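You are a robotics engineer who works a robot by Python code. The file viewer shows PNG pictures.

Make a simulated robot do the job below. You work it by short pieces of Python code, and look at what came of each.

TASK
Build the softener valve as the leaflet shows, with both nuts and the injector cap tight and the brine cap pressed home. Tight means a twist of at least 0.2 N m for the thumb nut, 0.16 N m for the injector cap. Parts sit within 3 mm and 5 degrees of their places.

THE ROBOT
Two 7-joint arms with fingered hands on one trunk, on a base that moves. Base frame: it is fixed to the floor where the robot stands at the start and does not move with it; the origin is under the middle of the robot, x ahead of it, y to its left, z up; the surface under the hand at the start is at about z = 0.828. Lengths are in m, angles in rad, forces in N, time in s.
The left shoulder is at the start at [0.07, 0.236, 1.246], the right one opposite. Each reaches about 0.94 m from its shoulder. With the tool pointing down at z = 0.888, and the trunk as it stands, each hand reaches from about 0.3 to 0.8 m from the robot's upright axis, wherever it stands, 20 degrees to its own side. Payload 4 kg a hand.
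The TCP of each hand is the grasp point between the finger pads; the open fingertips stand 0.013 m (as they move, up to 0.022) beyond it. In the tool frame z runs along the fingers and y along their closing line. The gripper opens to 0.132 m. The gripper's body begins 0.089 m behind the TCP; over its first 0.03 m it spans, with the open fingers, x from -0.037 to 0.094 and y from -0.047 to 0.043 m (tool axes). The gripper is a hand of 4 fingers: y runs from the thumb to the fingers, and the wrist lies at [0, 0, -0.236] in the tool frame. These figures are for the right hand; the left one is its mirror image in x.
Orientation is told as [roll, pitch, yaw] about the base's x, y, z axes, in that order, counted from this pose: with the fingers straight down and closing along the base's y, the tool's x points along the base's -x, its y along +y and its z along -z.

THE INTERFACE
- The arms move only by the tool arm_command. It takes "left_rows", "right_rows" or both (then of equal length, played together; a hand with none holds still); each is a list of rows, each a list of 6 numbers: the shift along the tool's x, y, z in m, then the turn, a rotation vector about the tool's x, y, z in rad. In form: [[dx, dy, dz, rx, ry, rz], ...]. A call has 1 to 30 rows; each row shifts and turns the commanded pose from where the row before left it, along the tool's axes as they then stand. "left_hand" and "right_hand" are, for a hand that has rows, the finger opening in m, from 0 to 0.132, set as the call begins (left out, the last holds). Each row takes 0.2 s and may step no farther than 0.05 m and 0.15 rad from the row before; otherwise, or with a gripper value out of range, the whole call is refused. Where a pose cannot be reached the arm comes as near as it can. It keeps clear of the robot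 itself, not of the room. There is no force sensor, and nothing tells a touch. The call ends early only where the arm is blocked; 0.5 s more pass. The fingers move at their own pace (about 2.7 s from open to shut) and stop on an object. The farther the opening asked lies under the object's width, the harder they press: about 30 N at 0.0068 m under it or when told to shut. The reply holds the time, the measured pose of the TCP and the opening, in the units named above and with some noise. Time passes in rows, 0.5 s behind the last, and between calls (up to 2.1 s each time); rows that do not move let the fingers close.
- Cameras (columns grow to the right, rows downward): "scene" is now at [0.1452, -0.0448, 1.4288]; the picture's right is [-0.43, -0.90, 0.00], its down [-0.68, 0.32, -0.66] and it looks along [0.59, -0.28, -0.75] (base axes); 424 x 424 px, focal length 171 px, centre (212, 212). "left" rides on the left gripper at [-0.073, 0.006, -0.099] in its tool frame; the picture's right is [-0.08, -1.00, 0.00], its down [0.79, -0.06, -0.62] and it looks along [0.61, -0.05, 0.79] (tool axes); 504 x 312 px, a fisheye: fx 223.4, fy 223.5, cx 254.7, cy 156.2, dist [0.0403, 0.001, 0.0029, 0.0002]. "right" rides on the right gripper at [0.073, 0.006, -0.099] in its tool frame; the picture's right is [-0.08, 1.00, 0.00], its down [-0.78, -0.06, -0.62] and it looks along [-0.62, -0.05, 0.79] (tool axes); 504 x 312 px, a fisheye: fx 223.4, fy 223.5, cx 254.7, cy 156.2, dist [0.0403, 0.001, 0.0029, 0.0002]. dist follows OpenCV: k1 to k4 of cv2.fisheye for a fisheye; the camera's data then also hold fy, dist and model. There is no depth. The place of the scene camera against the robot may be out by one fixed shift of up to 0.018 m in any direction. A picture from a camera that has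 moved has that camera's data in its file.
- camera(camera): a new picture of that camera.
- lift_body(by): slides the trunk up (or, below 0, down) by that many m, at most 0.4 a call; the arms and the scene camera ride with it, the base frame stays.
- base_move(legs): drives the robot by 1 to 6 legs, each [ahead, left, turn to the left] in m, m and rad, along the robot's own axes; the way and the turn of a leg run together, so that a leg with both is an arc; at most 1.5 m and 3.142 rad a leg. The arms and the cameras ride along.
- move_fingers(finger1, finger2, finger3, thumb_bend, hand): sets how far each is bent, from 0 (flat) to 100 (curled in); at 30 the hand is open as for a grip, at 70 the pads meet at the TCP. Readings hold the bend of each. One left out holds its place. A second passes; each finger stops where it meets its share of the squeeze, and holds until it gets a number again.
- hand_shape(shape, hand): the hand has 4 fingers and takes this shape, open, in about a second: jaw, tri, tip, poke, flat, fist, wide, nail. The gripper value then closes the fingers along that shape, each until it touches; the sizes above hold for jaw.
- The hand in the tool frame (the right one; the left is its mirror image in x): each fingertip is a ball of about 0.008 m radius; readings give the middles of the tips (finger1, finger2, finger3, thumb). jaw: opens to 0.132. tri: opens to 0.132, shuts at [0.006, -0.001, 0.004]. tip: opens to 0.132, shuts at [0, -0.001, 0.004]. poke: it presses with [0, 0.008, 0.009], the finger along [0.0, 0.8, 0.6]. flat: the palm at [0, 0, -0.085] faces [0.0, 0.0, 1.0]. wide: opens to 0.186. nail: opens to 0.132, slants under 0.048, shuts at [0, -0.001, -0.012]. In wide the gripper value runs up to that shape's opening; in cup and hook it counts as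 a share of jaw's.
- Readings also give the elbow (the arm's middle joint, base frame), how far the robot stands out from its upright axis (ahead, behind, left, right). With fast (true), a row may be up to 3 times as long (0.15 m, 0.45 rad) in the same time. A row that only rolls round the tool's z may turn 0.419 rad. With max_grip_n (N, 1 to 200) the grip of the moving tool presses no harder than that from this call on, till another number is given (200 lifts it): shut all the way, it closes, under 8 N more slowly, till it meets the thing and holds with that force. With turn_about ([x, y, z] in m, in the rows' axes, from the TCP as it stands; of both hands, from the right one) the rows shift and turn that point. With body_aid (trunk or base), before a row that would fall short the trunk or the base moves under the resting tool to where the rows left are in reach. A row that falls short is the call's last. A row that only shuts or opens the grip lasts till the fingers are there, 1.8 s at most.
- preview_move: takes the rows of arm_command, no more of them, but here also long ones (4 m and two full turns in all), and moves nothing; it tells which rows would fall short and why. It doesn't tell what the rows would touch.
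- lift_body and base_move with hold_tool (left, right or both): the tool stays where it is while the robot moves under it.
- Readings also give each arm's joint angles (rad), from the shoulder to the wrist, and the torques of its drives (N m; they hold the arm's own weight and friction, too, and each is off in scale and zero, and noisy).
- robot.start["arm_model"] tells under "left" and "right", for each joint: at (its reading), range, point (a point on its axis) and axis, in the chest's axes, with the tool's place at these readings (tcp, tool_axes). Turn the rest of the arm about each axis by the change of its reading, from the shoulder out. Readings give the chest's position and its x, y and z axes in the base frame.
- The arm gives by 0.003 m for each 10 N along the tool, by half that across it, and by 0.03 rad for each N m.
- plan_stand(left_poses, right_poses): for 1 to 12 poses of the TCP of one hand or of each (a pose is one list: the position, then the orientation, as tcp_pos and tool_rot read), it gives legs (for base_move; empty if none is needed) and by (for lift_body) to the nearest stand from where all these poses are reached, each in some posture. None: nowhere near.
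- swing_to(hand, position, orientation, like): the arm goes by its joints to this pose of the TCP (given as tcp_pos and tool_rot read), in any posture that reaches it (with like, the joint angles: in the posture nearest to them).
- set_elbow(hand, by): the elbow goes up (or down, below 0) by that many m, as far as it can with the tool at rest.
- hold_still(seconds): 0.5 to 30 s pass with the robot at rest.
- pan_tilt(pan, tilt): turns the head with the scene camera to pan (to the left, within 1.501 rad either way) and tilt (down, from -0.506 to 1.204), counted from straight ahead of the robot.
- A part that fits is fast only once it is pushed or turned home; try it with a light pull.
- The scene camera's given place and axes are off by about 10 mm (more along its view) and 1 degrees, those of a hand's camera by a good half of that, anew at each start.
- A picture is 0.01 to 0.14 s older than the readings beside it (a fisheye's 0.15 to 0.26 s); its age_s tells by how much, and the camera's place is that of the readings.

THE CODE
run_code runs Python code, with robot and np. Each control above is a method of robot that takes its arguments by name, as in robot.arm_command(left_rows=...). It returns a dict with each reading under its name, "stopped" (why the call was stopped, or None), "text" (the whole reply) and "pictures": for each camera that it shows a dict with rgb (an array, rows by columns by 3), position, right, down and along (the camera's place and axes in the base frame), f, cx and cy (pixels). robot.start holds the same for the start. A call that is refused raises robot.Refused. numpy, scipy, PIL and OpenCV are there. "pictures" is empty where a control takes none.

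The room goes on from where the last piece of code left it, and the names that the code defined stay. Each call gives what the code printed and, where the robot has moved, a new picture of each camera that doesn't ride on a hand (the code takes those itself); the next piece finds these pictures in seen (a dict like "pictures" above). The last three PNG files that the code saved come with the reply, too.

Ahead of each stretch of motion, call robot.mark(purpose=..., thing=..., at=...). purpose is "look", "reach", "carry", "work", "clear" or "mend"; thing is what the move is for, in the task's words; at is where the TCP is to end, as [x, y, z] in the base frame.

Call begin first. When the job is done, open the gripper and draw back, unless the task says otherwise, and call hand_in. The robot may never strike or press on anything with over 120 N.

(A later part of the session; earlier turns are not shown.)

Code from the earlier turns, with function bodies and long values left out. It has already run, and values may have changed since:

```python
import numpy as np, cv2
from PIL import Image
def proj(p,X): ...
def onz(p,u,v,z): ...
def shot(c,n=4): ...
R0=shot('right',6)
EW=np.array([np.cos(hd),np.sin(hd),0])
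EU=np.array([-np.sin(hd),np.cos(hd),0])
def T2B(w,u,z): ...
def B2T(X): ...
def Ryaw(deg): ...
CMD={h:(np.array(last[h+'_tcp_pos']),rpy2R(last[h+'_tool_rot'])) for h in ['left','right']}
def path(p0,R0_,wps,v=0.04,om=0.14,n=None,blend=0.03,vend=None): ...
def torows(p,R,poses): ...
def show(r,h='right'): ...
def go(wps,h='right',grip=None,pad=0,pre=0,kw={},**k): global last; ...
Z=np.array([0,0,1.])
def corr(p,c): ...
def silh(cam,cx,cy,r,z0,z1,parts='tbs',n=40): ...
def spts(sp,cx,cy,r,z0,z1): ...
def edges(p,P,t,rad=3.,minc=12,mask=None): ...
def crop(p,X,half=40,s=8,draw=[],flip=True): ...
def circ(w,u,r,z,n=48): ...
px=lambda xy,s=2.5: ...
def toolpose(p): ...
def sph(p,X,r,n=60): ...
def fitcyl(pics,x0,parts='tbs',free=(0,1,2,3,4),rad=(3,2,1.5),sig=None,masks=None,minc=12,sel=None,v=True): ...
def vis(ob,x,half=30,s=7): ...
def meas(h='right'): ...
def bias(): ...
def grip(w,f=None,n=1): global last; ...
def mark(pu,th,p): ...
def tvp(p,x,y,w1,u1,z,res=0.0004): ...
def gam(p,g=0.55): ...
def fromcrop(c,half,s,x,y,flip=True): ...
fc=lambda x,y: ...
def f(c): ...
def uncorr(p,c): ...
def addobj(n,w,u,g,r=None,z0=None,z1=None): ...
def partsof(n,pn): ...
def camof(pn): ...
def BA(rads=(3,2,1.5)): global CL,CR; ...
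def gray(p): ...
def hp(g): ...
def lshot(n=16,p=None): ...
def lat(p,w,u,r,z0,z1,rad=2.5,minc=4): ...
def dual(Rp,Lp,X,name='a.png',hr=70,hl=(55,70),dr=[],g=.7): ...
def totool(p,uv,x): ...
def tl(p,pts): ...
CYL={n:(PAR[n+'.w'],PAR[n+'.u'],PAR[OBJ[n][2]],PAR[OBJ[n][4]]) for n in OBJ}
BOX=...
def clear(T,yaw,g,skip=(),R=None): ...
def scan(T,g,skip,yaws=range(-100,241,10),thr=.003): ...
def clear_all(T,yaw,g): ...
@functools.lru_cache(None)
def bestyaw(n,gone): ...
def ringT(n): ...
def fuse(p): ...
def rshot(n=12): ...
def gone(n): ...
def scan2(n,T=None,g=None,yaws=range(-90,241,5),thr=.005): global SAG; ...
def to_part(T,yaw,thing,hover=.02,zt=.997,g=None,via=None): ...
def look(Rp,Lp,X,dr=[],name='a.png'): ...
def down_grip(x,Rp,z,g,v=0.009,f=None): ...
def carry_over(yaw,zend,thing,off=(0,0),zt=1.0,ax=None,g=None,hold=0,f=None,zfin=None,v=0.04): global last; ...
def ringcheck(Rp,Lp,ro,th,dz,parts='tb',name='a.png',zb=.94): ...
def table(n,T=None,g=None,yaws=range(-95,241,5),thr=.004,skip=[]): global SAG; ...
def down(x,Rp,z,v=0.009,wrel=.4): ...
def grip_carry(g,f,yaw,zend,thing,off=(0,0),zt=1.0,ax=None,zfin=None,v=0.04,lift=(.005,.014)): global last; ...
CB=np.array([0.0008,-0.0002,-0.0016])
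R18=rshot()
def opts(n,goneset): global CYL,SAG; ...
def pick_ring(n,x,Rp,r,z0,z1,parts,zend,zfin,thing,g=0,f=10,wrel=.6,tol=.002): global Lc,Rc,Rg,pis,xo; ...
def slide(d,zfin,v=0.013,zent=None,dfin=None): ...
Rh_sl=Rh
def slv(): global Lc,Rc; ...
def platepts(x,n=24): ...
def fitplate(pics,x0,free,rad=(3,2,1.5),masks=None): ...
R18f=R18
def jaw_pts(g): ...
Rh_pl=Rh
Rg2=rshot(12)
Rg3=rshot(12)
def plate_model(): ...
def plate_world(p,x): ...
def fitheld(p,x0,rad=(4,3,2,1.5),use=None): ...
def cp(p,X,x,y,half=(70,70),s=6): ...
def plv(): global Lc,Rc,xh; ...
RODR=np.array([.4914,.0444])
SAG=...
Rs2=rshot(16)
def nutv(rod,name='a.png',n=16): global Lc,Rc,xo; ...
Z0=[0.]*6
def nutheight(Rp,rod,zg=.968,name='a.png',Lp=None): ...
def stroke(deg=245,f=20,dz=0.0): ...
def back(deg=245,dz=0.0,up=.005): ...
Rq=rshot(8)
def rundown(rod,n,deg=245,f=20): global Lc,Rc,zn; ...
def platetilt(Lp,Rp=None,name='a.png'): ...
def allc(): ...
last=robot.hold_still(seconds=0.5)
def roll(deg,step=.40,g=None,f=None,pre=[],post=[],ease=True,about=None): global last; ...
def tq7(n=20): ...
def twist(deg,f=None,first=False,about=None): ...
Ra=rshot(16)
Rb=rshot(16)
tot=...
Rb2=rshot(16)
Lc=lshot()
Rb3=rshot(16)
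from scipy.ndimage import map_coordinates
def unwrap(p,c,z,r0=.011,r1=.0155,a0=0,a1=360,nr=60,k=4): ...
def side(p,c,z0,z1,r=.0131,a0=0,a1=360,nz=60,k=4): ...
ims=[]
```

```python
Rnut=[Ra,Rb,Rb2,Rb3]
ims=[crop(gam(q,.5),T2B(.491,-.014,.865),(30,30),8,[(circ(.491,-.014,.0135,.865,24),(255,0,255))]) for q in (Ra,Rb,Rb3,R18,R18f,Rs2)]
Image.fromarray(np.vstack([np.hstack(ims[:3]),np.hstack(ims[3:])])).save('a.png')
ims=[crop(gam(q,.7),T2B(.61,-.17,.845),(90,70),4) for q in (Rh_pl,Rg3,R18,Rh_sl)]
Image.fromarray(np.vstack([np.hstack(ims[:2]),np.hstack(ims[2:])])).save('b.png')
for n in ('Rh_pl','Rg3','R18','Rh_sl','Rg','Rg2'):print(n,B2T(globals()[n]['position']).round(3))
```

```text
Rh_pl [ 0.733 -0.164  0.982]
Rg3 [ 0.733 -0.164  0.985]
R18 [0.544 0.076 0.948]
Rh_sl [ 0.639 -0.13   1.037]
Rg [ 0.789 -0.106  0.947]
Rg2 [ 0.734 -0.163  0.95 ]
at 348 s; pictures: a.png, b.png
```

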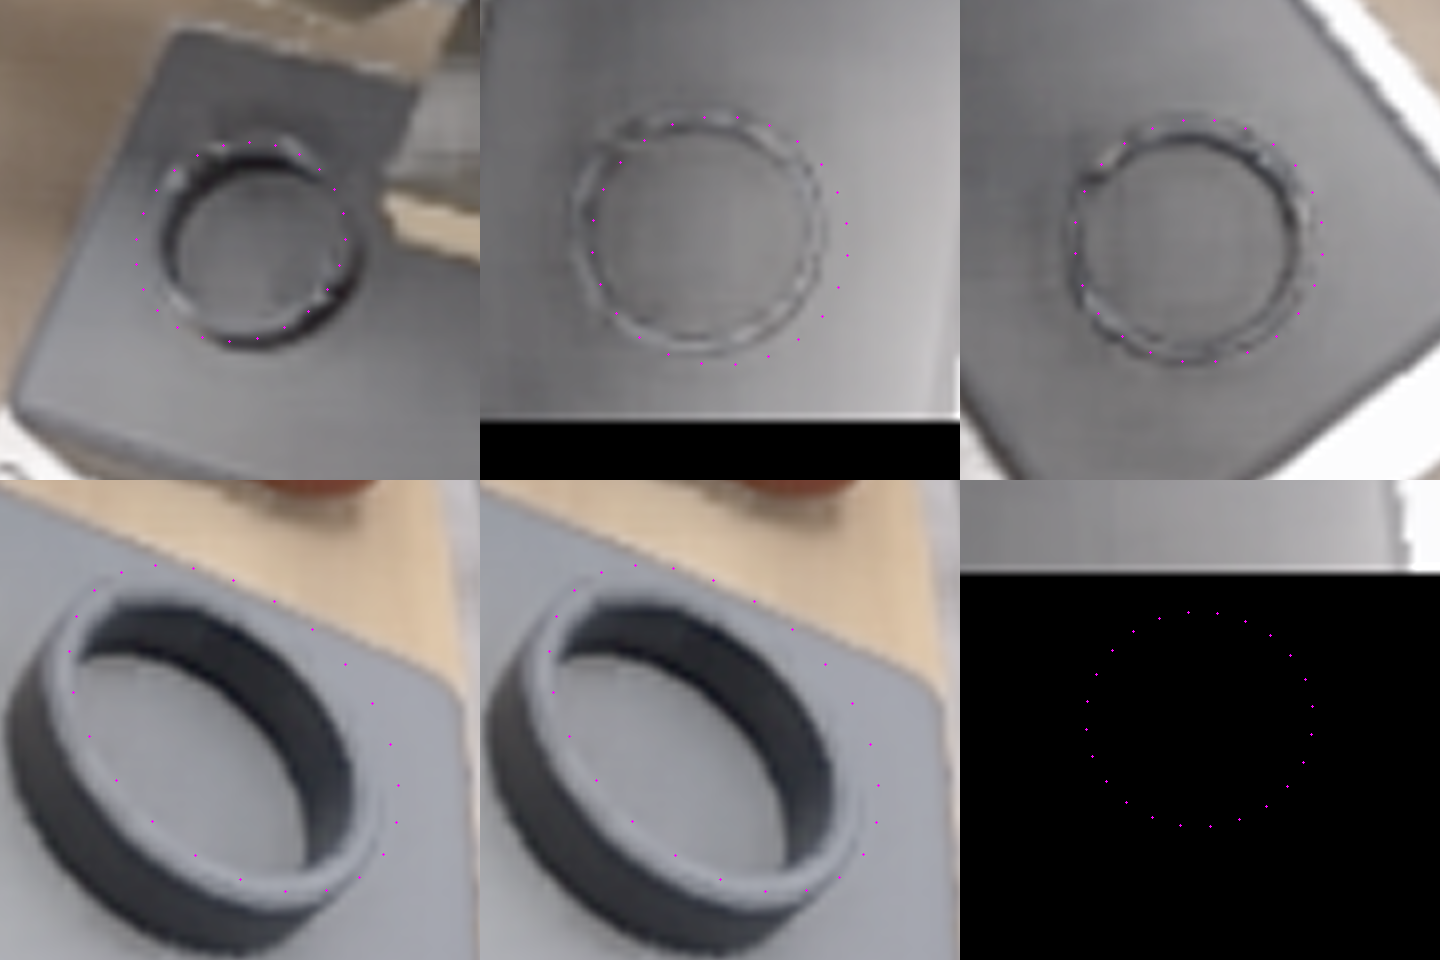

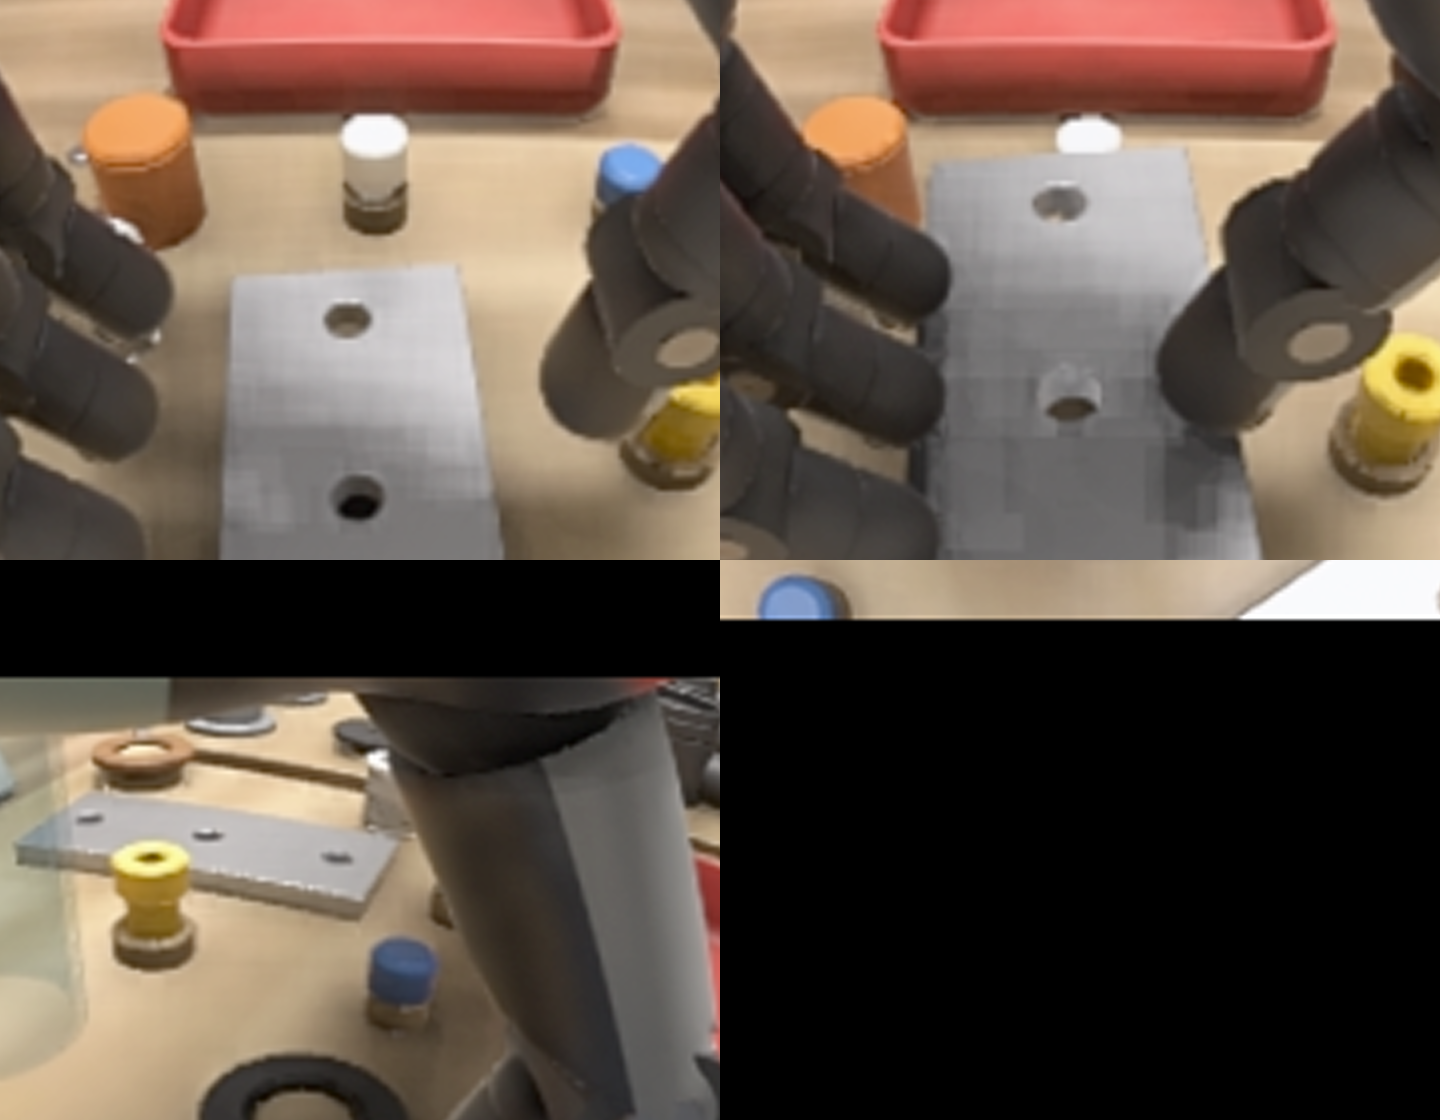

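```python
xi,ob=fitcyl([R18f],[.4925,-.0125,.0118,.860,.866],'i',free=(0,1,2,3),minc=8,sig=[.003,.003,.003,.003,.003])
xi2,ob2=fitcyl([R18f],[.4925,-.0125,.0118,.860,.866],'T',free=(0,1,2),minc=8,sig=[.003,.003,.003,.003,.003])
best=[]
for n,q in list(globals().items()):
    if isinstance(q,dict) and 'rgb' in q and n[0]=='R' and q['rgb'].shape[1]==504:
        X=T2B(.613,-.226,.845);uv=proj(q,X);d=np.linalg.norm(X-q['position'])
        if 20<uv[0]<484 and 10<uv[1]<302 and (X-q['position'])@q['along']>0: best.append((round(d,3),n))
best.sort();print(best)
ims=[]
for d,n in best[:12]:
    q=globals()[n];h=int(223*.035/d);im=cv2.resize(crop(gam(q,.8),T2B(.613,-.226,.845),h,8),(360,360));cv2.putText(im,n,(5,20),0,.7,(0,255,255),2);ims.append(im)
while len(ims)<12:ims.append(ims[0]*0)
Image.fromarray(np.vstack([np.hstack(ims[i:i+4]) for i in (0,4,8)])).save('a.png')
```

```text
[ 0.4933 -0.0111  0.0113  0.86    0.866 ] med res 0.07 n 14
[ 0.4934 -0.011   0.0112  0.86    0.866 ] med res 0.09 n 33
[(np.float64(0.172), 'Rg2'), (np.float64(0.192), 'Rh_pl'), (np.float64(0.194), 'Rg3'), (np.float64(0.195), 'Rg4'), (np.float64(0.236), 'Rg'), (np.float64(0.326), 'R18'), (np.float64(0.326), 'R18f'), (np.float64(0.334), 'R17'), (np.float64(0.368), 'Rq'), (np.float64(0.371), 'Ra'), (np.float64(0.38), 'R0')]
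at 348 s; pictures: a.png
```

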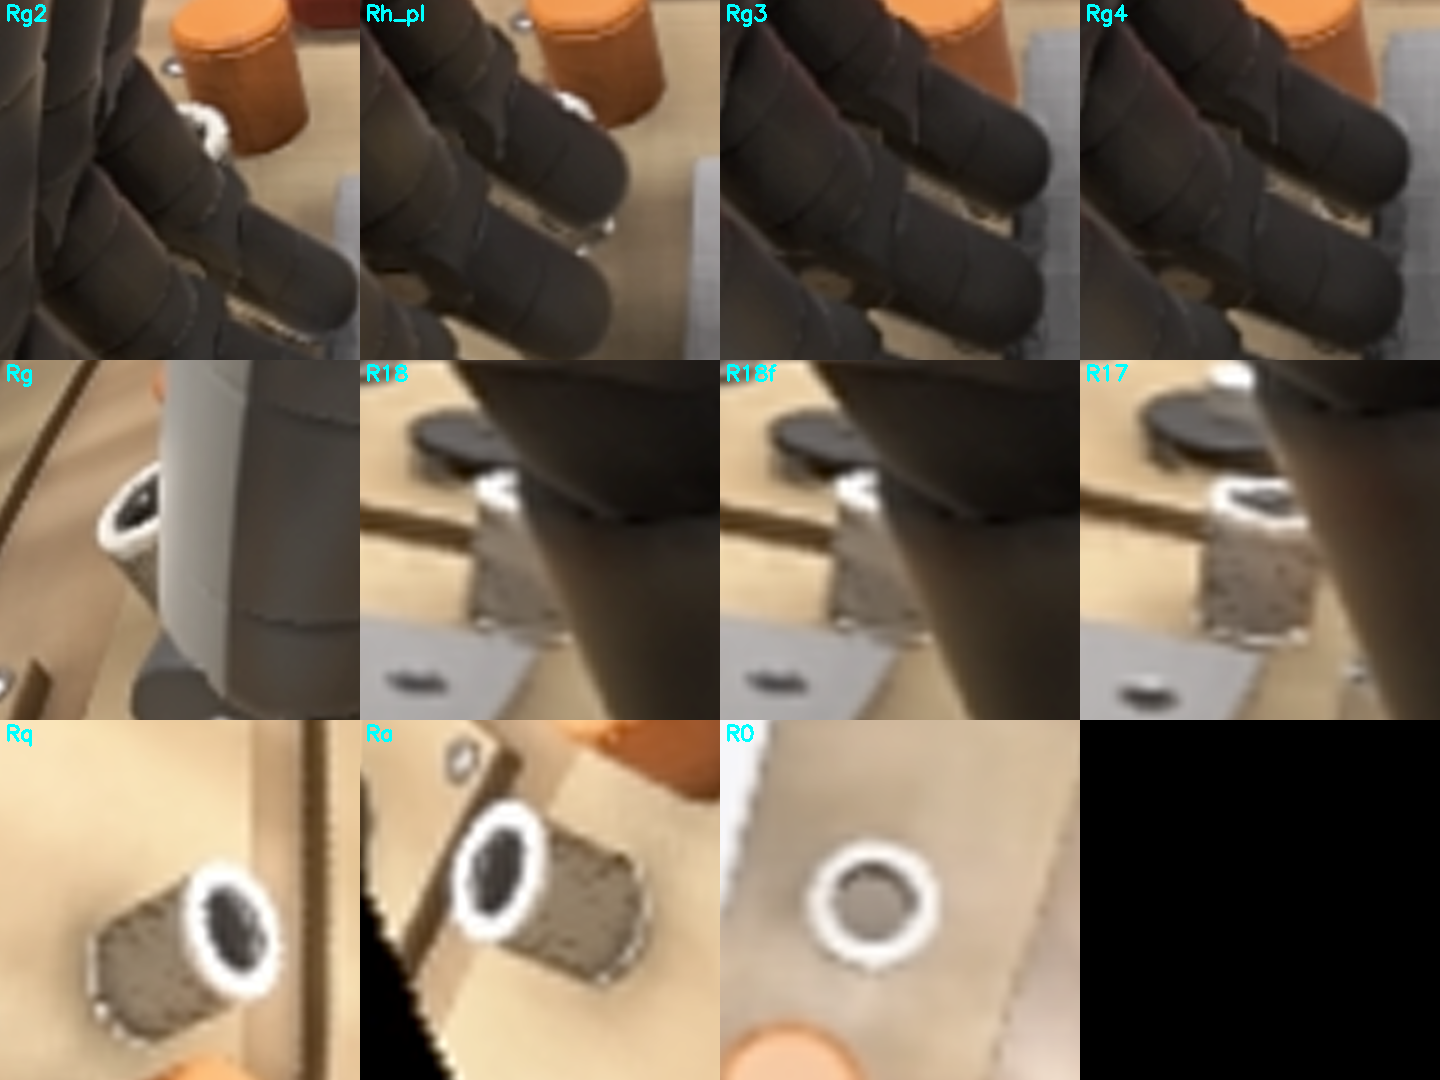

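```python
for q in (Rq,Ra,R0):
    xs,ob=fitcyl([q],[.613,-.226,.0108,.8305,.855],'tbs',free=(0,1,2,4) if q is not R0 else (0,1,2),minc=6,sig=[.003,.003,.002,.003,.003])
xs,ob=fitcyl([Rq,Ra,R0],[.613,-.226,.0108,.8305,.855],'tbs',free=(0,1,2,4),minc=6,sig=[.003,.003,.002,.003,.003])
v1=vis(ob,xs,16,14)
for q in (Ra,Rb,Rb2,Rb3,R18f):
    xi,ob=fitcyl([q],[.4934,-.012,.0113,.860,.866],'T',free=(0,1,2),minc=3,rad=(2,1.5,1.2),sig=[.003,.003,.003,.003,.003])
xi,ob=fitcyl([Ra,Rb3,R18f],[.4934,-.012,.0113,.860,.866],'Tj',free=(0,1,2,3,4),minc=3,rad=(2,1.5,1.2),sig=[.003,.003,.003,.003,.003])
v2=vis(ob,xi,28,8)
Image.fromarray(np.vstack([v1,v2])).save('a.png')
# the orange cap too
xor_,ob=fitcyl([Rg2,Rh_pl],[.577,-.2235,.012,.8305,.858],'ts',free=(0,1,2,4),minc=8)
Image.fromarray(vis(ob,xor_,30,10)).save('b.png')
```

```text
[ 0.6104 -0.226   0.0131  0.8305  0.8526] med res 0.28 n 38
[ 0.6123 -0.2298  0.011   0.8305  0.8526] med res 0.08 n 53
[ 0.6107 -0.2238  0.0092  0.8305  0.855 ] med res 0.17 n 55
[ 0.6107 -0.2236  0.0093  0.8305  0.8582] med res 0.36 n 142
[ 0.4936 -0.01    0.0118  0.86    0.866 ] med res 0.22 n 40
[ 0.4923 -0.0133  0.0104  0.86    0.866 ] med res 0.33 n 38
[ 0.4915 -0.0111  0.0106  0.86    0.866 ] med res 0.2 n 36
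[ 0.4931 -0.0113  0.0108  0.86    0.866 ] med res 0.32 n 34
[ 0.4934 -0.011   0.0112  0.86    0.866 ] med res 0.07 n 33
[ 0.4925 -0.0125  0.0114  0.8579  0.8645] med res 0.32 n 150
[ 0.5662 -0.2258  0.0131  0.8305  0.852 ] med res 0.24 n 58
at 348 s; pictures: a.png, b.png
```

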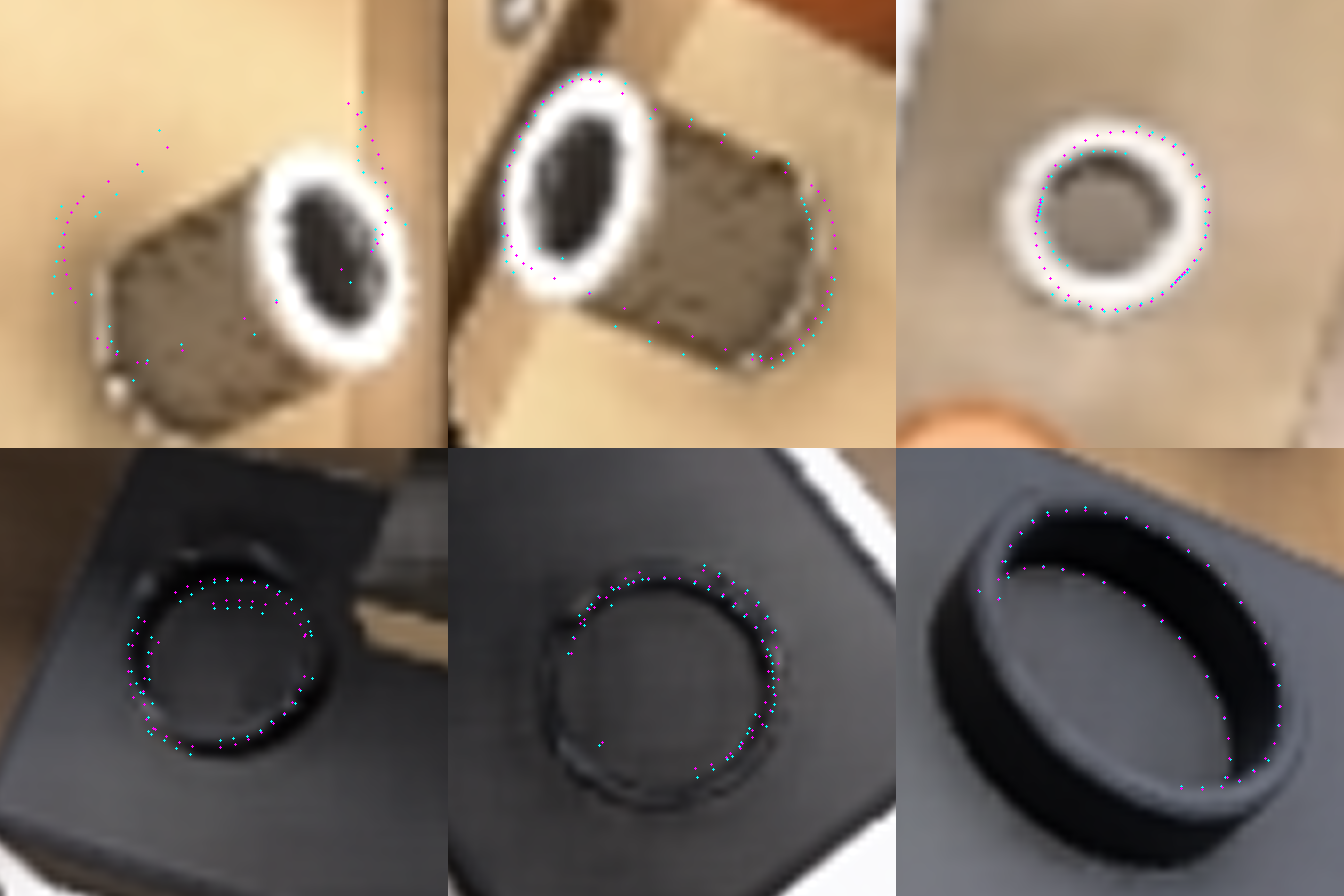

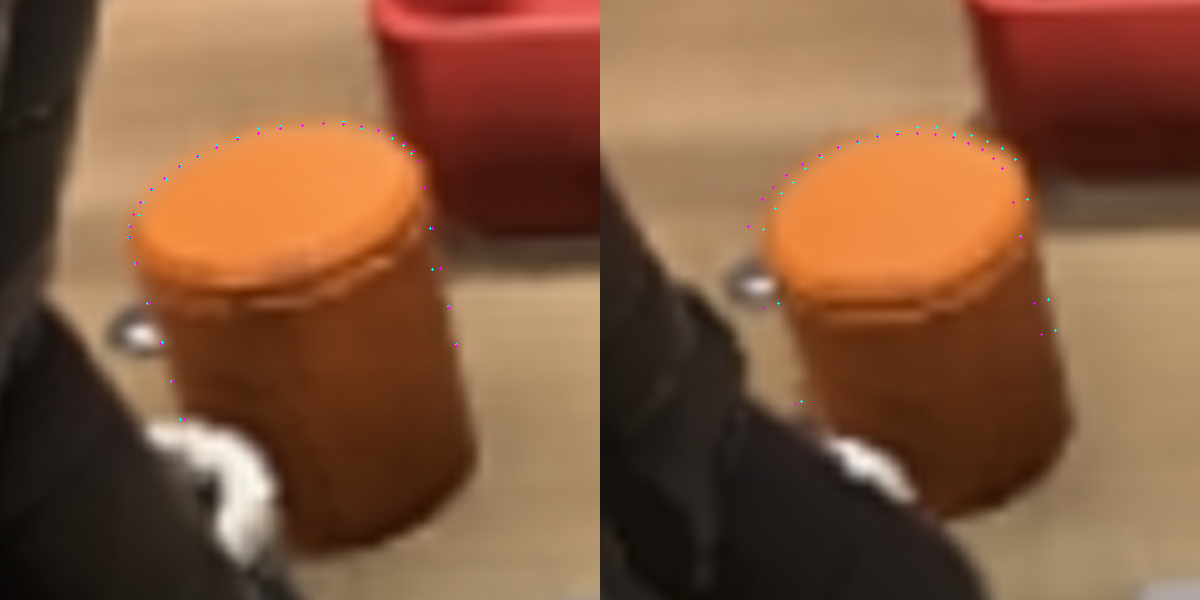

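```python
CYL['screen']=(.612,-.226,.011,.855);CYL['orange']=(.571,-.225,.0135,.858);CYL['inj']=(.4926,-.012,.0135,.865)
INJ=np.array([.4926,-.012])
table('screen',[.612,-.226,.852],.031,range(-75,261,5),thr=.003)
table('inj',[*INJ,.879],.028,range(-75,261,5),thr=.003)
S=shot('scene')
Image.fromarray(crop(S,T2B(.6,-.25,.84),(60,45),10,flip=False)).save('a.png')
Image.fromarray(cv2.resize(gam(Ra,.8)['rgb'][::-1,::-1],None,fx=2.5,fy=2.5,interpolation=cv2.INTER_CUBIC)).save('b.png')
print(last['right_joint angles'],last['right_elbow'])
```

```text
screen -70:4 orange/4 orange | -65:7 orange/7 orange | -60:9 orange/9 orange | -55:5 yellow/5 yellow | -45:5 yellow/5 yellow | -40:11 yellow/11 yellow | -35:11 yellow/11 yellow | -30:5 yellow/5 yellow | -20:5 yellow/5 yellow | -15:10 yellow/1 valve | -10:17 blue/-1 valve | -5:16 valve/-1 valve | 0:10 tray/2 valve | 5:3 tray/3 tray | 110:6 orange/6 orange | 115:9 orange/9 orange | 120:11 orange/11 orange | 125:13 orange/13 orange | 130:15 orange/15 orange | 135:17 orange/17 orange | 140:19 orange/19 orange | 145:21 orange/21 orange | 150:23 orange/23 orange | 155:25 orange/25 orange | 160:24 orange/24 orange | 165:22 orange/22 orange | 170:20 orange/20 orange | 175:18 orange/18 orange | 180:16 orange/16 orange | 185:14 orange/14 orange | 190:11 orange/11 orange | 195:9 orange/9 orange | 200:6 orange/6 orange | 205:4 orange/4 orange
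inj 55:4 top/4 top | 60:6 body/6 body | 65:6 body/6 body | 70:6 body/6 body | 75:6 body/6 body | 80:6 body/6 body | 85:5 nutR/5 nutR | 90:4 nutR/4 nutR | 230:4 nutR/4 nutR | 235:6 body/6 body | 240:6 body/6 body | 245:6 body/6 body | 250:6 body/6 body | 255:6 body/6 body | 260:5 top/5 top
[2.066, 0.571, -2.051, 2.231, -1.169, 0.208, 0.949] [0.4071, -0.3982, 1.3785]
at 348 s; pictures: a.png, b.png
```

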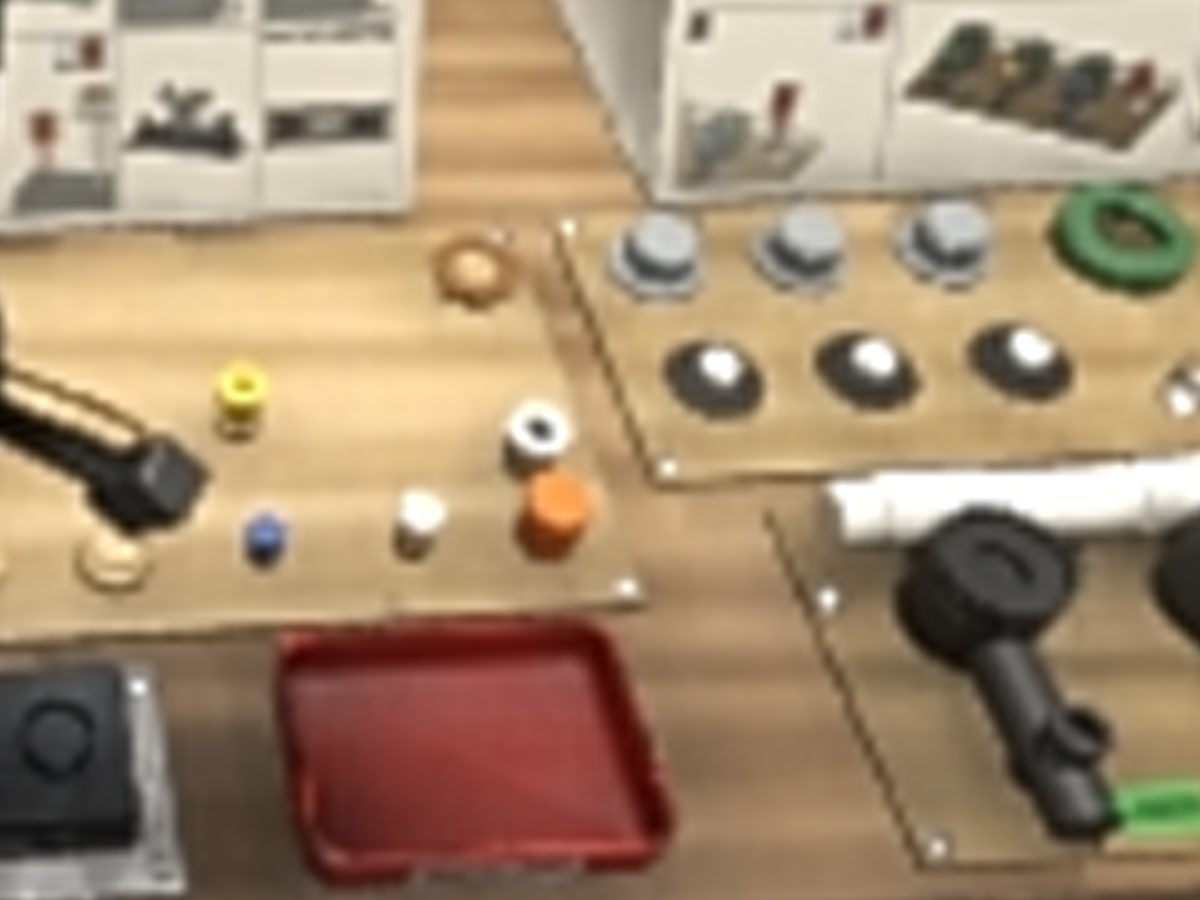

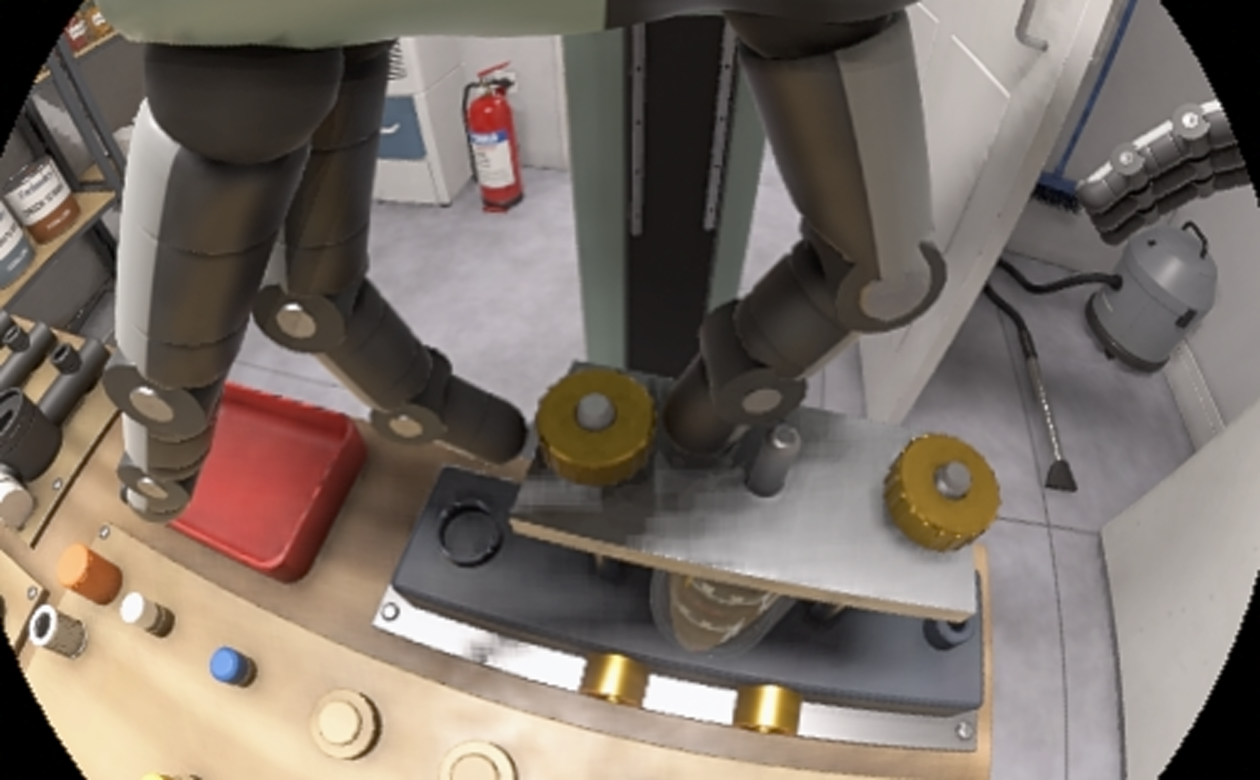

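```python
c=proj(S,T2B(.6,-.25,.84))
def sp(x,y,z): return B2T(onz(S,*fromcrop(c,(60,45),10,x,y,flip=False),z)).round(4)
o=sp(537,428,.855)-[.612,-.226,.855];print('scene bias',o, sp(560,500,.858)-o,sp(420,512,.854)-o,sp(243,383,.856)-o,sp(265,530,.846)-o)
for n,a in dict(pipe=(840,505,.855),valve=(990,565,.875),disc=(715,378,.84),knob=(718,363,.855),grey=(662,240,.855)).items(): print(n,sp(*a)-o)
```

```text
scene bias [-0.0096  0.0059  0.    ] [ 0.575  -0.2241  0.858 ] [ 0.5755 -0.1689  0.854 ] [ 0.6418 -0.109   0.856 ] [ 0.576  -0.1081  0.846 ]
pipe [ 0.5676 -0.3357  0.855 ]
valve [ 0.5259 -0.3683  0.875 ]
disc [ 0.6436 -0.3169  0.84  ]
knob [ 0.6404 -0.3121  0.855 ]
grey [ 0.7107 -0.3113  0.855 ]
at 348 s; pictures: none, as the robot has not moved
```

```python
BOX['spipe']=(.552,.584,-.6,-.333,.872);CYL['svalve']=(.526,-.368,.034,.885);CYL['sdisc']=(.642,-.315,.024,.858);CYL['sgrey']=(.711,-.312,.022,.86)
CYL['orange']=(.573,-.2245,.0135,.858)
table('screen',[.612,-.226,.852],.031,range(-75,261,5),thr=.003)
for y in range(55,91,5): print(y,clear([*INJ,.879],y,.029,['inj','body']))
table('yellow',[.645,-.1091,.8555],.027,range(-75,261,5),thr=.003,skip=['screen'])
table('blue',[.5787,-.1068,.8465],.025,range(-75,261,5),thr=.002,skip=['screen','yellow'])
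table('cap',[.715,.0885,.874],.045,range(-75,261,5),thr=.004,skip=['nutL'])
```

```text
screen -70:3 orange/3 orange | -65:6 orange/6 orange | -60:8 orange/8 orange | -55:5 yellow/5 yellow | -45:5 yellow/5 yellow | -40:11 yellow/11 yellow | -35:11 yellow/11 yellow | -30:5 yellow/5 yellow | -20:5 yellow/5 yellow | -15:10 yellow/1 valve | -10:17 blue/-1 valve | -5:16 valve/-1 valve | 0:10 tray/2 valve | 5:3 tray/3 tray | 110:5 orange/5 orange | 115:8 orange/8 orange | 120:5 spipe/5 spipe | 140:10 spipe/1 sdisc | 145:3 sdisc/-6 sdisc
55 (np.float64(0.003641214847317848), 'top')
60 (np.float64(0.006450089369211364), 'nutR')
65 (np.float64(0.006880774003239528), 'nutR')
70 (np.float64(0.007005976997499795), 'nutR')
75 (np.float64(0.006962281688761689), 'nutR')
80 (np.float64(0.00608156579021708), 'nutR')
85 (np.float64(0.00529052125076847), 'nutR')
90 (np.float64(0.003772188527060397), 'nutR')
yellow -75:15 sleeve/15 sleeve | -70:14 sleeve/14 sleeve | -65:14 sleeve/14 sleeve | -60:13 sleeve/13 sleeve | -55:13 sleeve/13 sleeve | -50:13 sleeve/13 sleeve | -45:13 sleeve/13 sleeve | -40:13 sleeve/12 red2 | -35:13 sleeve/12 red2 | -30:14 sleeve/13 red2 | -25:14 sleeve/14 sleeve | -20:14 sleeve/14 sleeve | -15:15 sleeve/13 red2 | -10:16 sleeve/9 seal5 | -5:16 sleeve/4 seal5 | 0:17 sleeve/2 seal5 | 5:17 seal5/2 seal5 | 10:17 seal5/2 seal5 | 15:17 seal5/2 seal5 | 20:17 seal5/2 seal5 | 25:19 seal5/5 seal5 | 30:17 seal5/2 seal5 | 35:17 seal5/2 seal5 | 40:12 tray/2 seal5 | 45:5 tray/2 seal5 | 70:3 tray/3 tray | 95:3 tray/-11 valve | 100:5 tray/-7 valve | 105:8 tray/0 valve | 110:12 tray/6 valve | 115:8 valve/-1 valve | 120:6 valve/-9 valve | 125:6 valve/-11 valve | 130:8 valve/-8 valve | 135:12 sleeve/-1 valve | 140:12 sleeve/6 valve | 145:12 sleeve/12 sleeve | 150:13 sleeve/13 sleeve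 | 155:13 sleeve/13 sleeve | 160:13 sleeve/13 sleeve | 165:14 sleeve/14 sleeve | 170:14 sleeve/14 sleeve | 175:15 sleeve/15 sleeve | 180:16 sleeve/16 sleeve | 185:17 sleeve/17 sleeve | 190:19 sleeve/19 sleeve | 195:20 sleeve/20 sleeve | 200:21 brown/20 brown | 205:21 brown/21 brown | 210:24 brown/24 brown | 215:26 sleeve/26 sleeve | 220:28 sleeve/28 sleeve | 225:27 blue/27 blue | 230:26 blue/26 blue | 235:25 blue/25 blue | 240:25 sleeve/25 sleeve | 245:23 sleeve/23 sleeve | 250:22 sleeve/22 sleeve | 255:21 sleeve/21 sleeve | 260:19 sleeve/19 sleeve
blue -75:8 tray/5 sleeve | -70:9 tray/5 sleeve | -65:11 tray/5 sleeve | -60:13 tray/5 sleeve | -55:15 tray/5 sleeve | -50:14 seal5/5 seal5 | -45:10 seal4/3 seal5 | -40:8 seal4/2 seal5 | -35:8 seal4/2 seal5 | -30:8 seal4/4 seal5 | -25:9 seal5/7 seal5 | -20:9 seal5/6 seal5 | -15:8 seal4/4 seal5 | -10:2 body/2 seal5 | 155:6 orange/6 orange | 180:5 orange/4 valve | 185:14 orange/6 valve | 190:18 seal5/10 valve | 195:19 tray/15 valve | 200:17 tray/17 tray | 205:14 tray/14 tray | 210:11 tray/11 tray | 215:9 tray/9 tray | 220:7 tray/7 tray | 225:5 tray/5 tray | 230:4 tray/4 tray | 235:3 tray/3 tray | 240:3 tray/3 tray | 245:2 tray/2 tray | 250:2 tray/2 tray | 255:2 tray/2 tray | 260:3 tray/3 tray
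cap -55:8 leaflet/7 leaflet | -50:13 leaflet/11 leaflet | -45:19 leaflet/16 leaflet | -40:25 leaflet/21 leaflet | -35:25 rails/25 rails | -30:25 rails/25 rails | -25:25 rails/25 rails | -20:25 rails/25 rails | -15:25 rails/25 rails | -10:25 rails/25 rails | -5:25 rails/25 rails | 0:26 rails/23 white1 | 5:26 rails/21 white1 | 10:26 rails/20 white1 | 15:27 rails/20 white1 | 20:27 rails/20 white1 | 25:28 rails/20 white1 | 30:30 rails/20 white1 | 35:31 rails/21 white1 | 40:33 rails/20 white1 | 45:33 leaflet/20 white1 | 50:32 leaflet/20 white1 | 55:31 leaflet/20 white1 | 60:31 leaflet/20 white1 | 65:30 white2/20 white2 | 70:29 white2/20 white2 | 75:29 white2/20 white2 | 80:28 white2/21 white2 | 85:28 white2/21 white2 | 90:29 white2/20 white2 | 95:29 white2/20 white2 | 100:30 white2/20 white2 | 105:31 rails/20 white2 | 110:30 rails/21 white2 | 115:29 rails/23 white2 | 120:28 rails/23 red2 | 125:27 rails/21 red2 | 130:27 rails/20 red2 | 135:27 rails/20 red2 | 140:26 rails/21 red2 | 145:26 rails/23 red2 | 150:26 rails/26 red2 | 155:26 rails/26 rails | 160:26 rails/26 rails | 165:26 rails/26 rails | 170:26 rails/26 rails | 175:26 rails/22 leaflet | 180:21 leaflet/17 leaflet | 185:15 leaflet/13 leaflet | 190:10 leaflet/8 leaflet | 195:5 leaflet/4 leaflet
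at 348 s; pictures: none, as the robot has not moved
```

```python
def pathclear(wps,g,skip=(),**k):
    ps=path(*CMD['right'],wps,**k)
    o=[clear(B2T(q-T2B(*CB)),0,g,skip,R=r) for q,r in ps]
    print(len(ps),'rows',' '.join('%.0f%s'%(c*1e3,'('+n+')' if c<.01 else '') for c,n in o));return min(o)[0]
p,R=CMD['right'];Ts=[.612,-.226,.852];t=T2B(*(np.array(Ts)+CB));Rt=Ryaw(-37)
W=[(np.r_[p[:2],1.0],R),(np.r_[t[:2],.95],Rt),(t+[0,0,.026],Rt)]
m=pathclear(W,.031,['nutR'],v=.04,blend=.02)
print(robot.preview_move(right_rows=torows(p,R,path(p,R,W,v=.04,blend=.02)))['text'])
if m>0:
    mark('reach','injector screen',T2B(*Ts))
    go(W,v=.04,blend=.02,grip=.031,pre=1)
    Rh=rshot()
    xs,ob=fitcyl([Rh],[.612,-.226,.0108,.8305,.854],'tbs',free=(0,1,2,4),minc=6,rad=(6,4,2,1.5),sig=[.004,.004,.002,.003,.003])
    Image.fromarray(vis(ob,xs,40,10)).save('a.png')
    Image.fromarray(cv2.resize(gam(Rh,.8)['rgb'][::-1,::-1],None,fx=2.5,fy=2.5,interpolation=cv2.INTER_CUBIC)).save('b.png')
```

```text
14 rows 13 21 24 31 20 35 53 71 94 87 81 49 24 14
every row is in reach
right fingertips at the last pose, as now bent (base frame): [[0.525, -0.346, 0.884], [0.495, -0.424, 0.873], [0.561, -0.375, 0.883], [0.473, -0.454, 0.874]]
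t 353.0 right T [ 0.6124 -0.2255  0.8761] rpy [ -0.1  -0.1 -36.8] cmd-meas mm [ 0.4 -0.7 -0.1] grip 0.0313 stop None
fused [ 0.6127 -0.2254  0.8759] cmd-read [ 0.4 -0.7 -0.1] cmd-cam [-0.2 -0.9  0.3]
[ 0.613  -0.2257  0.011   0.8305  0.8493] med res 0.19 n 46
at 353 s; pictures: scene, a.png, b.png
```

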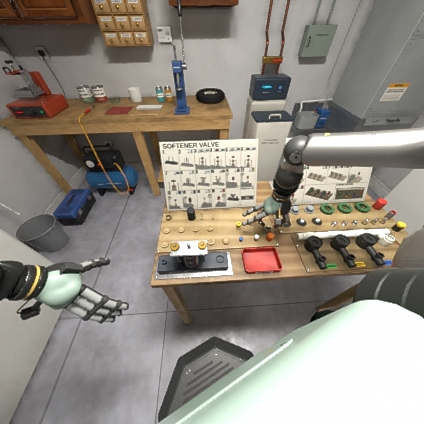

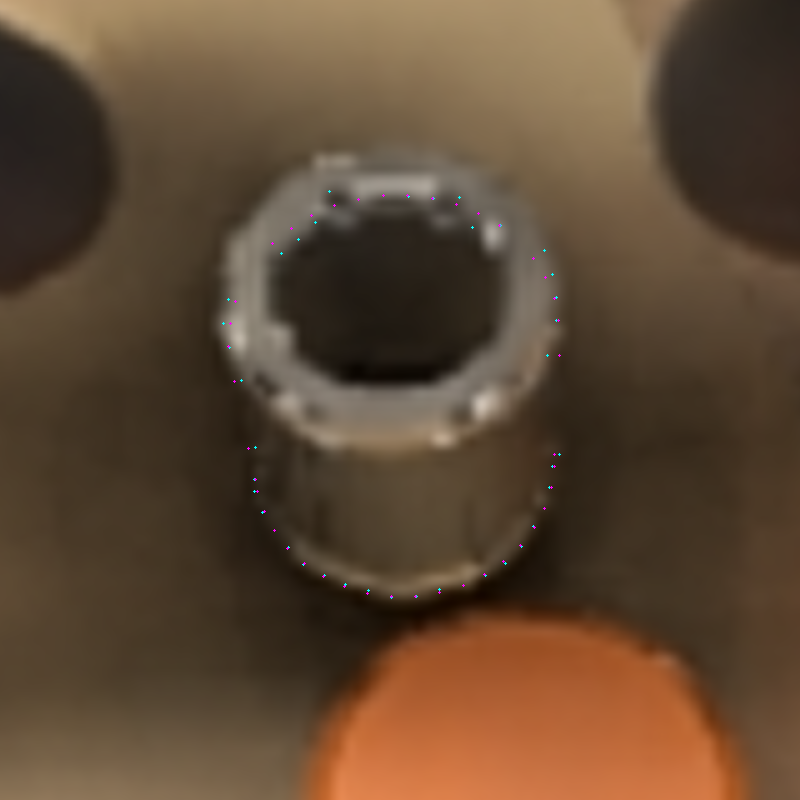

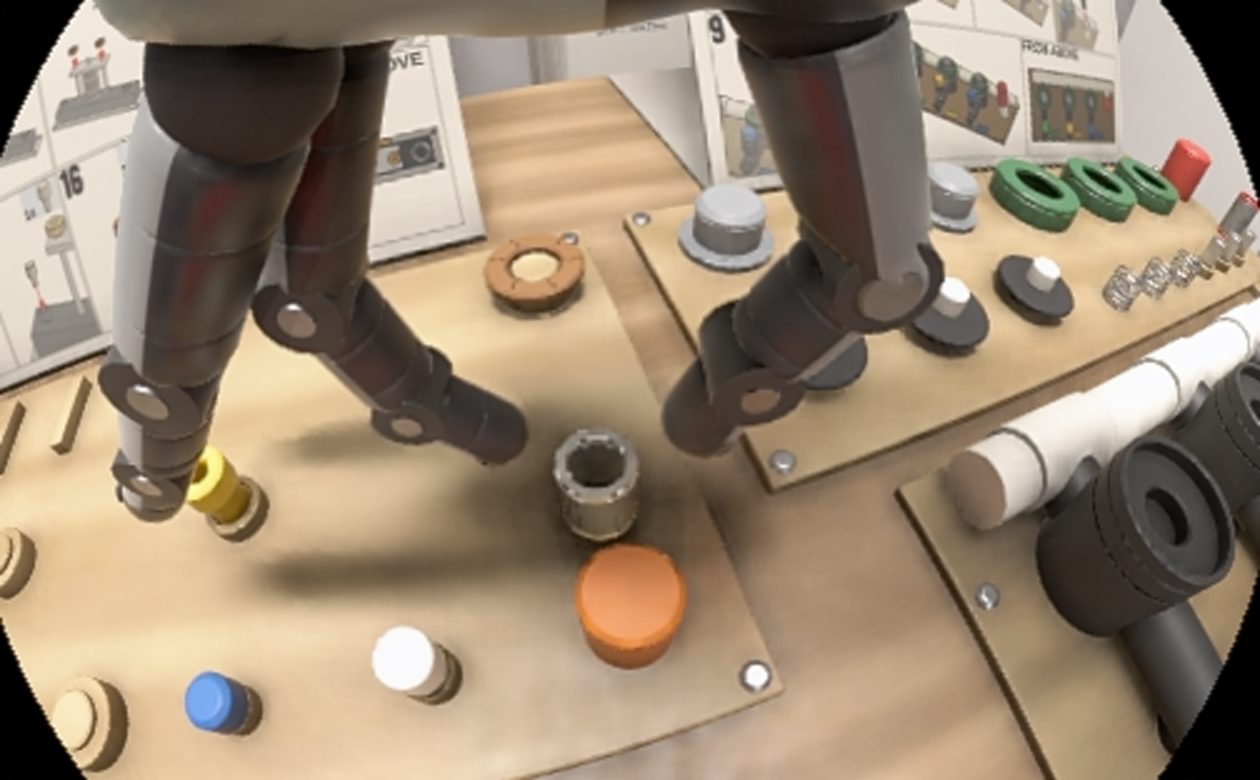

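```python
Rh_sc=Rh
xs,ob=fitcyl([Rh],[.613,-.2257,.011,.8305,.8545],'Tb',free=(0,1,2,4),minc=6,rad=(2,1.5),sig=[.004,.004,.002,.003,.003])
v=[vis(ob,xs,30,8)]
xor_,ob=fitcyl([Rh],[.575,-.2245,.0125,.8305,.857],'Tb',free=(0,1,2,4),minc=8,rad=(5,3,2,1.5));v.append(vis(ob,xor_,30,8))
xv,ob=fitcyl([Rh,Rh_pl],[.578,-.168,.0076,.842,.854],'t',free=(0,1,2,4),minc=8,rad=(5,3,2,1.5));v.append(vis(ob,xv,30,8))
xb,ob=fitcyl([Rh,R18f],[.5787,-.1068,.008,.838,.846],'tb',free=(0,1,2,3,4),minc=8,rad=(4,3,2,1.5));v.append(vis(ob,xb,30,8))
Image.fromarray(np.vstack([np.hstack(v[:2]+[v[2][:,:480]]),np.hstack([v[2][:,480:],v[3]])])).save('a.png')
print(B2T(Rh['tcp']))
```

```text
[ 0.6131 -0.2257  0.0111  0.8305  0.8539] med res 0.2 n 60
[ 0.5766 -0.2221  0.0122  0.8305  0.8577] med res 0.17 n 59
[ 0.5773 -0.1689  0.0072  0.842   0.8566] med res 0.06 n 36
[ 0.5795 -0.1074  0.0077  0.8368  0.8457] med res 0.19 n 84
[ 0.61271008 -0.22540813  0.87590242]
at 353 s; pictures: a.png
```

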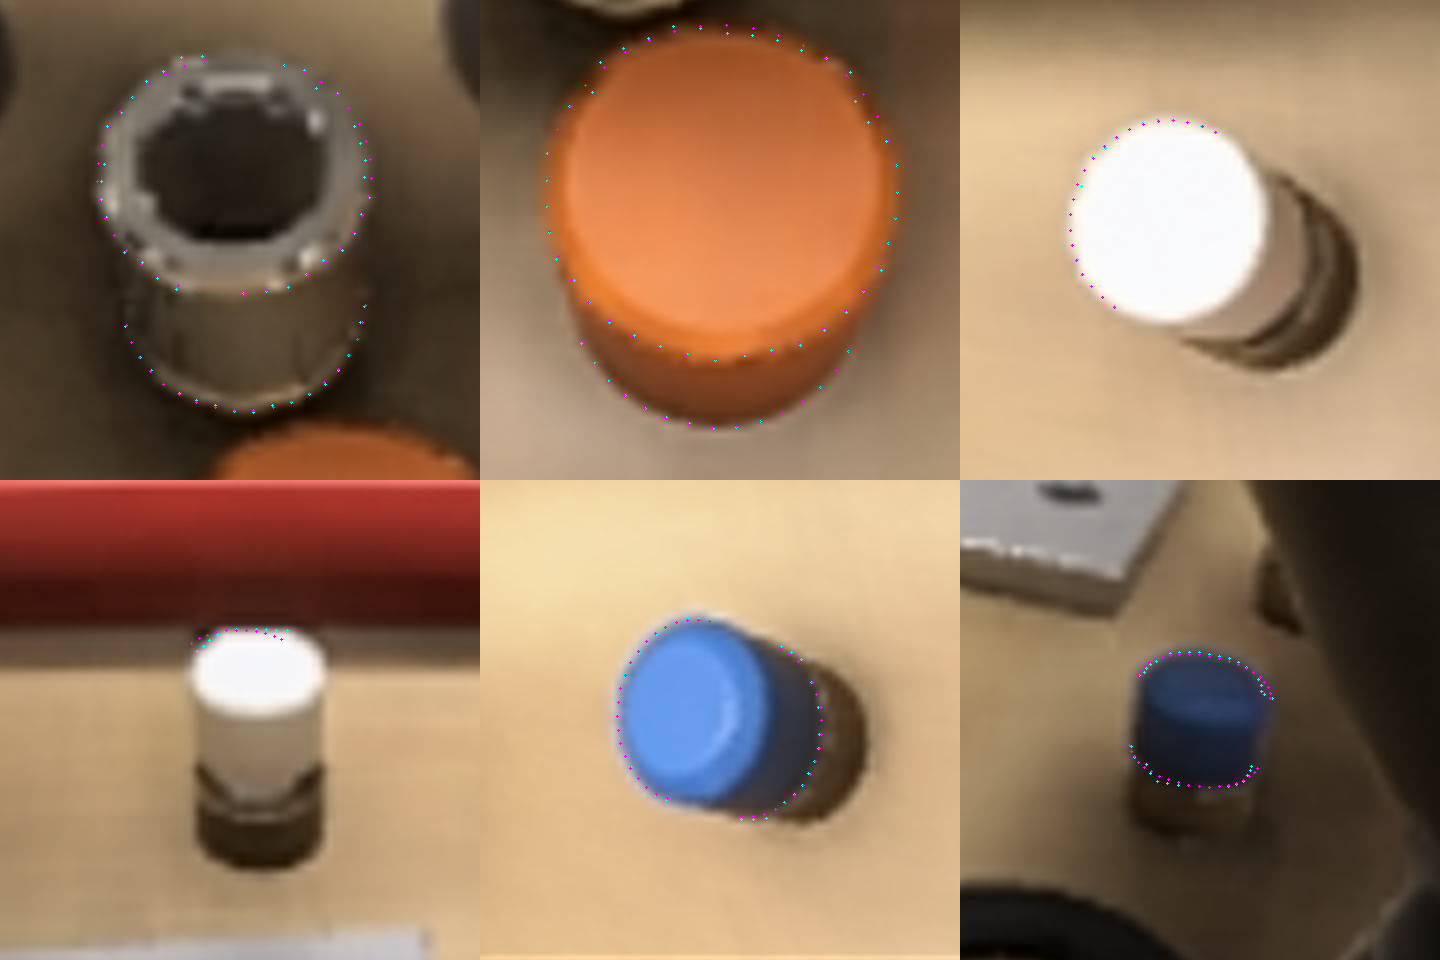

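```python
CYL['screen']=(.6131,-.2257,.011,.854);CYL['orange']=(.5766,-.2225,.0125,.858);CYL['valve']=(.5775,-.1686,.0075,.856);CYL['blue']=(.5793,-.1072,.0078,.846)
def gcarry(g,f,W,thing,at,skip=(),v=.035,gw=.024,lift=(.005,.014),go_=True,blend=.022,pre=1):
    """grip (first row), lift straight, then flow through waypoints W=[(T xyz, yaw)]"""
    global last,SAG
    p,R=CMD['right'];pr=[(p+[0,0,z],R) for z in lift]
    wps=[(T2B(*(np.array(T)+CB)),Ryaw(y)) for T,y in W]
    ps=pr+path(*pr[-1],wps,v=v,om=.145,blend=blend)
    SAG=True;o=[clear(B2T(q-T2B(*CB)),0,gw,skip,R=r) for q,r in ps];SAG=False
    print(len(ps),'rows',' '.join('%.0f%s'%(c*1e3,'('+n+')' if c<.01 else '') for c,n in o))
    rows=[[0.]*6]*pre+torows(p,R,ps)
    if not go_: print(robot.preview_move(right_rows=rows)['text'][:300]);return
    assert min(o)[0]>.002
    mark('carry',thing,T2B(*at))
    last=robot.arm_command(right_rows=rows,right_hand=g,max_grip_n=f);CMD['right']=ps[-1];show(last)
down(xs,Rh,.852)
Rg=rshot()
T=B2T(Rg['tcp']);x,ob=fitcyl([Rg],[*xs[:3],.8305,.854],'T',free=(0,1),minc=6,rad=(3,2,1.5))
print('part-tcp tool',(Rg['R'].T@T2B(*(x[:2]-T[:2]),0)*1e3).round(1))
Image.fromarray(vis(ob,x,50,8)).save('a.png')
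Wsc=[((*T[:2],.905),-37),((.53,-.09,.915),62),((*INJ,.905),70),((*INJ,.8905),70)]
gcarry(0.0,10,Wsc,'injector screen',(*INJ,.881),skip=['screen'],go_=False)
```

```text
t 354.8 right T [ 0.6139 -0.2256  0.8534] rpy [ -0.1  -0.1 -36.8] cmd-meas mm [-0.2 -0.6 -2.6] grip 0.0313 stop None
fused [ 0.6139 -0.2251  0.853 ] cmd-read [-0.2 -0.6 -2.6] cmd-cam [-0.3 -1.5 -1.7]
[ 0.6142 -0.226   0.0111  0.8305  0.854 ] med res 0.49 n 39
part-tcp tool [-0.5 -0.8  0. ]
20 rows 16 18 24 37 37 37 37 37 37 38 39 39 40 40 41 42 42 30 23 14
every row is in reach
right fingertips at the last pose, as now bent (base frame): [[0.35, -0.182, 0.901], [0.431, -0.187, 0.885], [0.365, -0.138, 0.902], [0.477, -0.203, 0.887]]
at 355 s; pictures: scene, a.png
```

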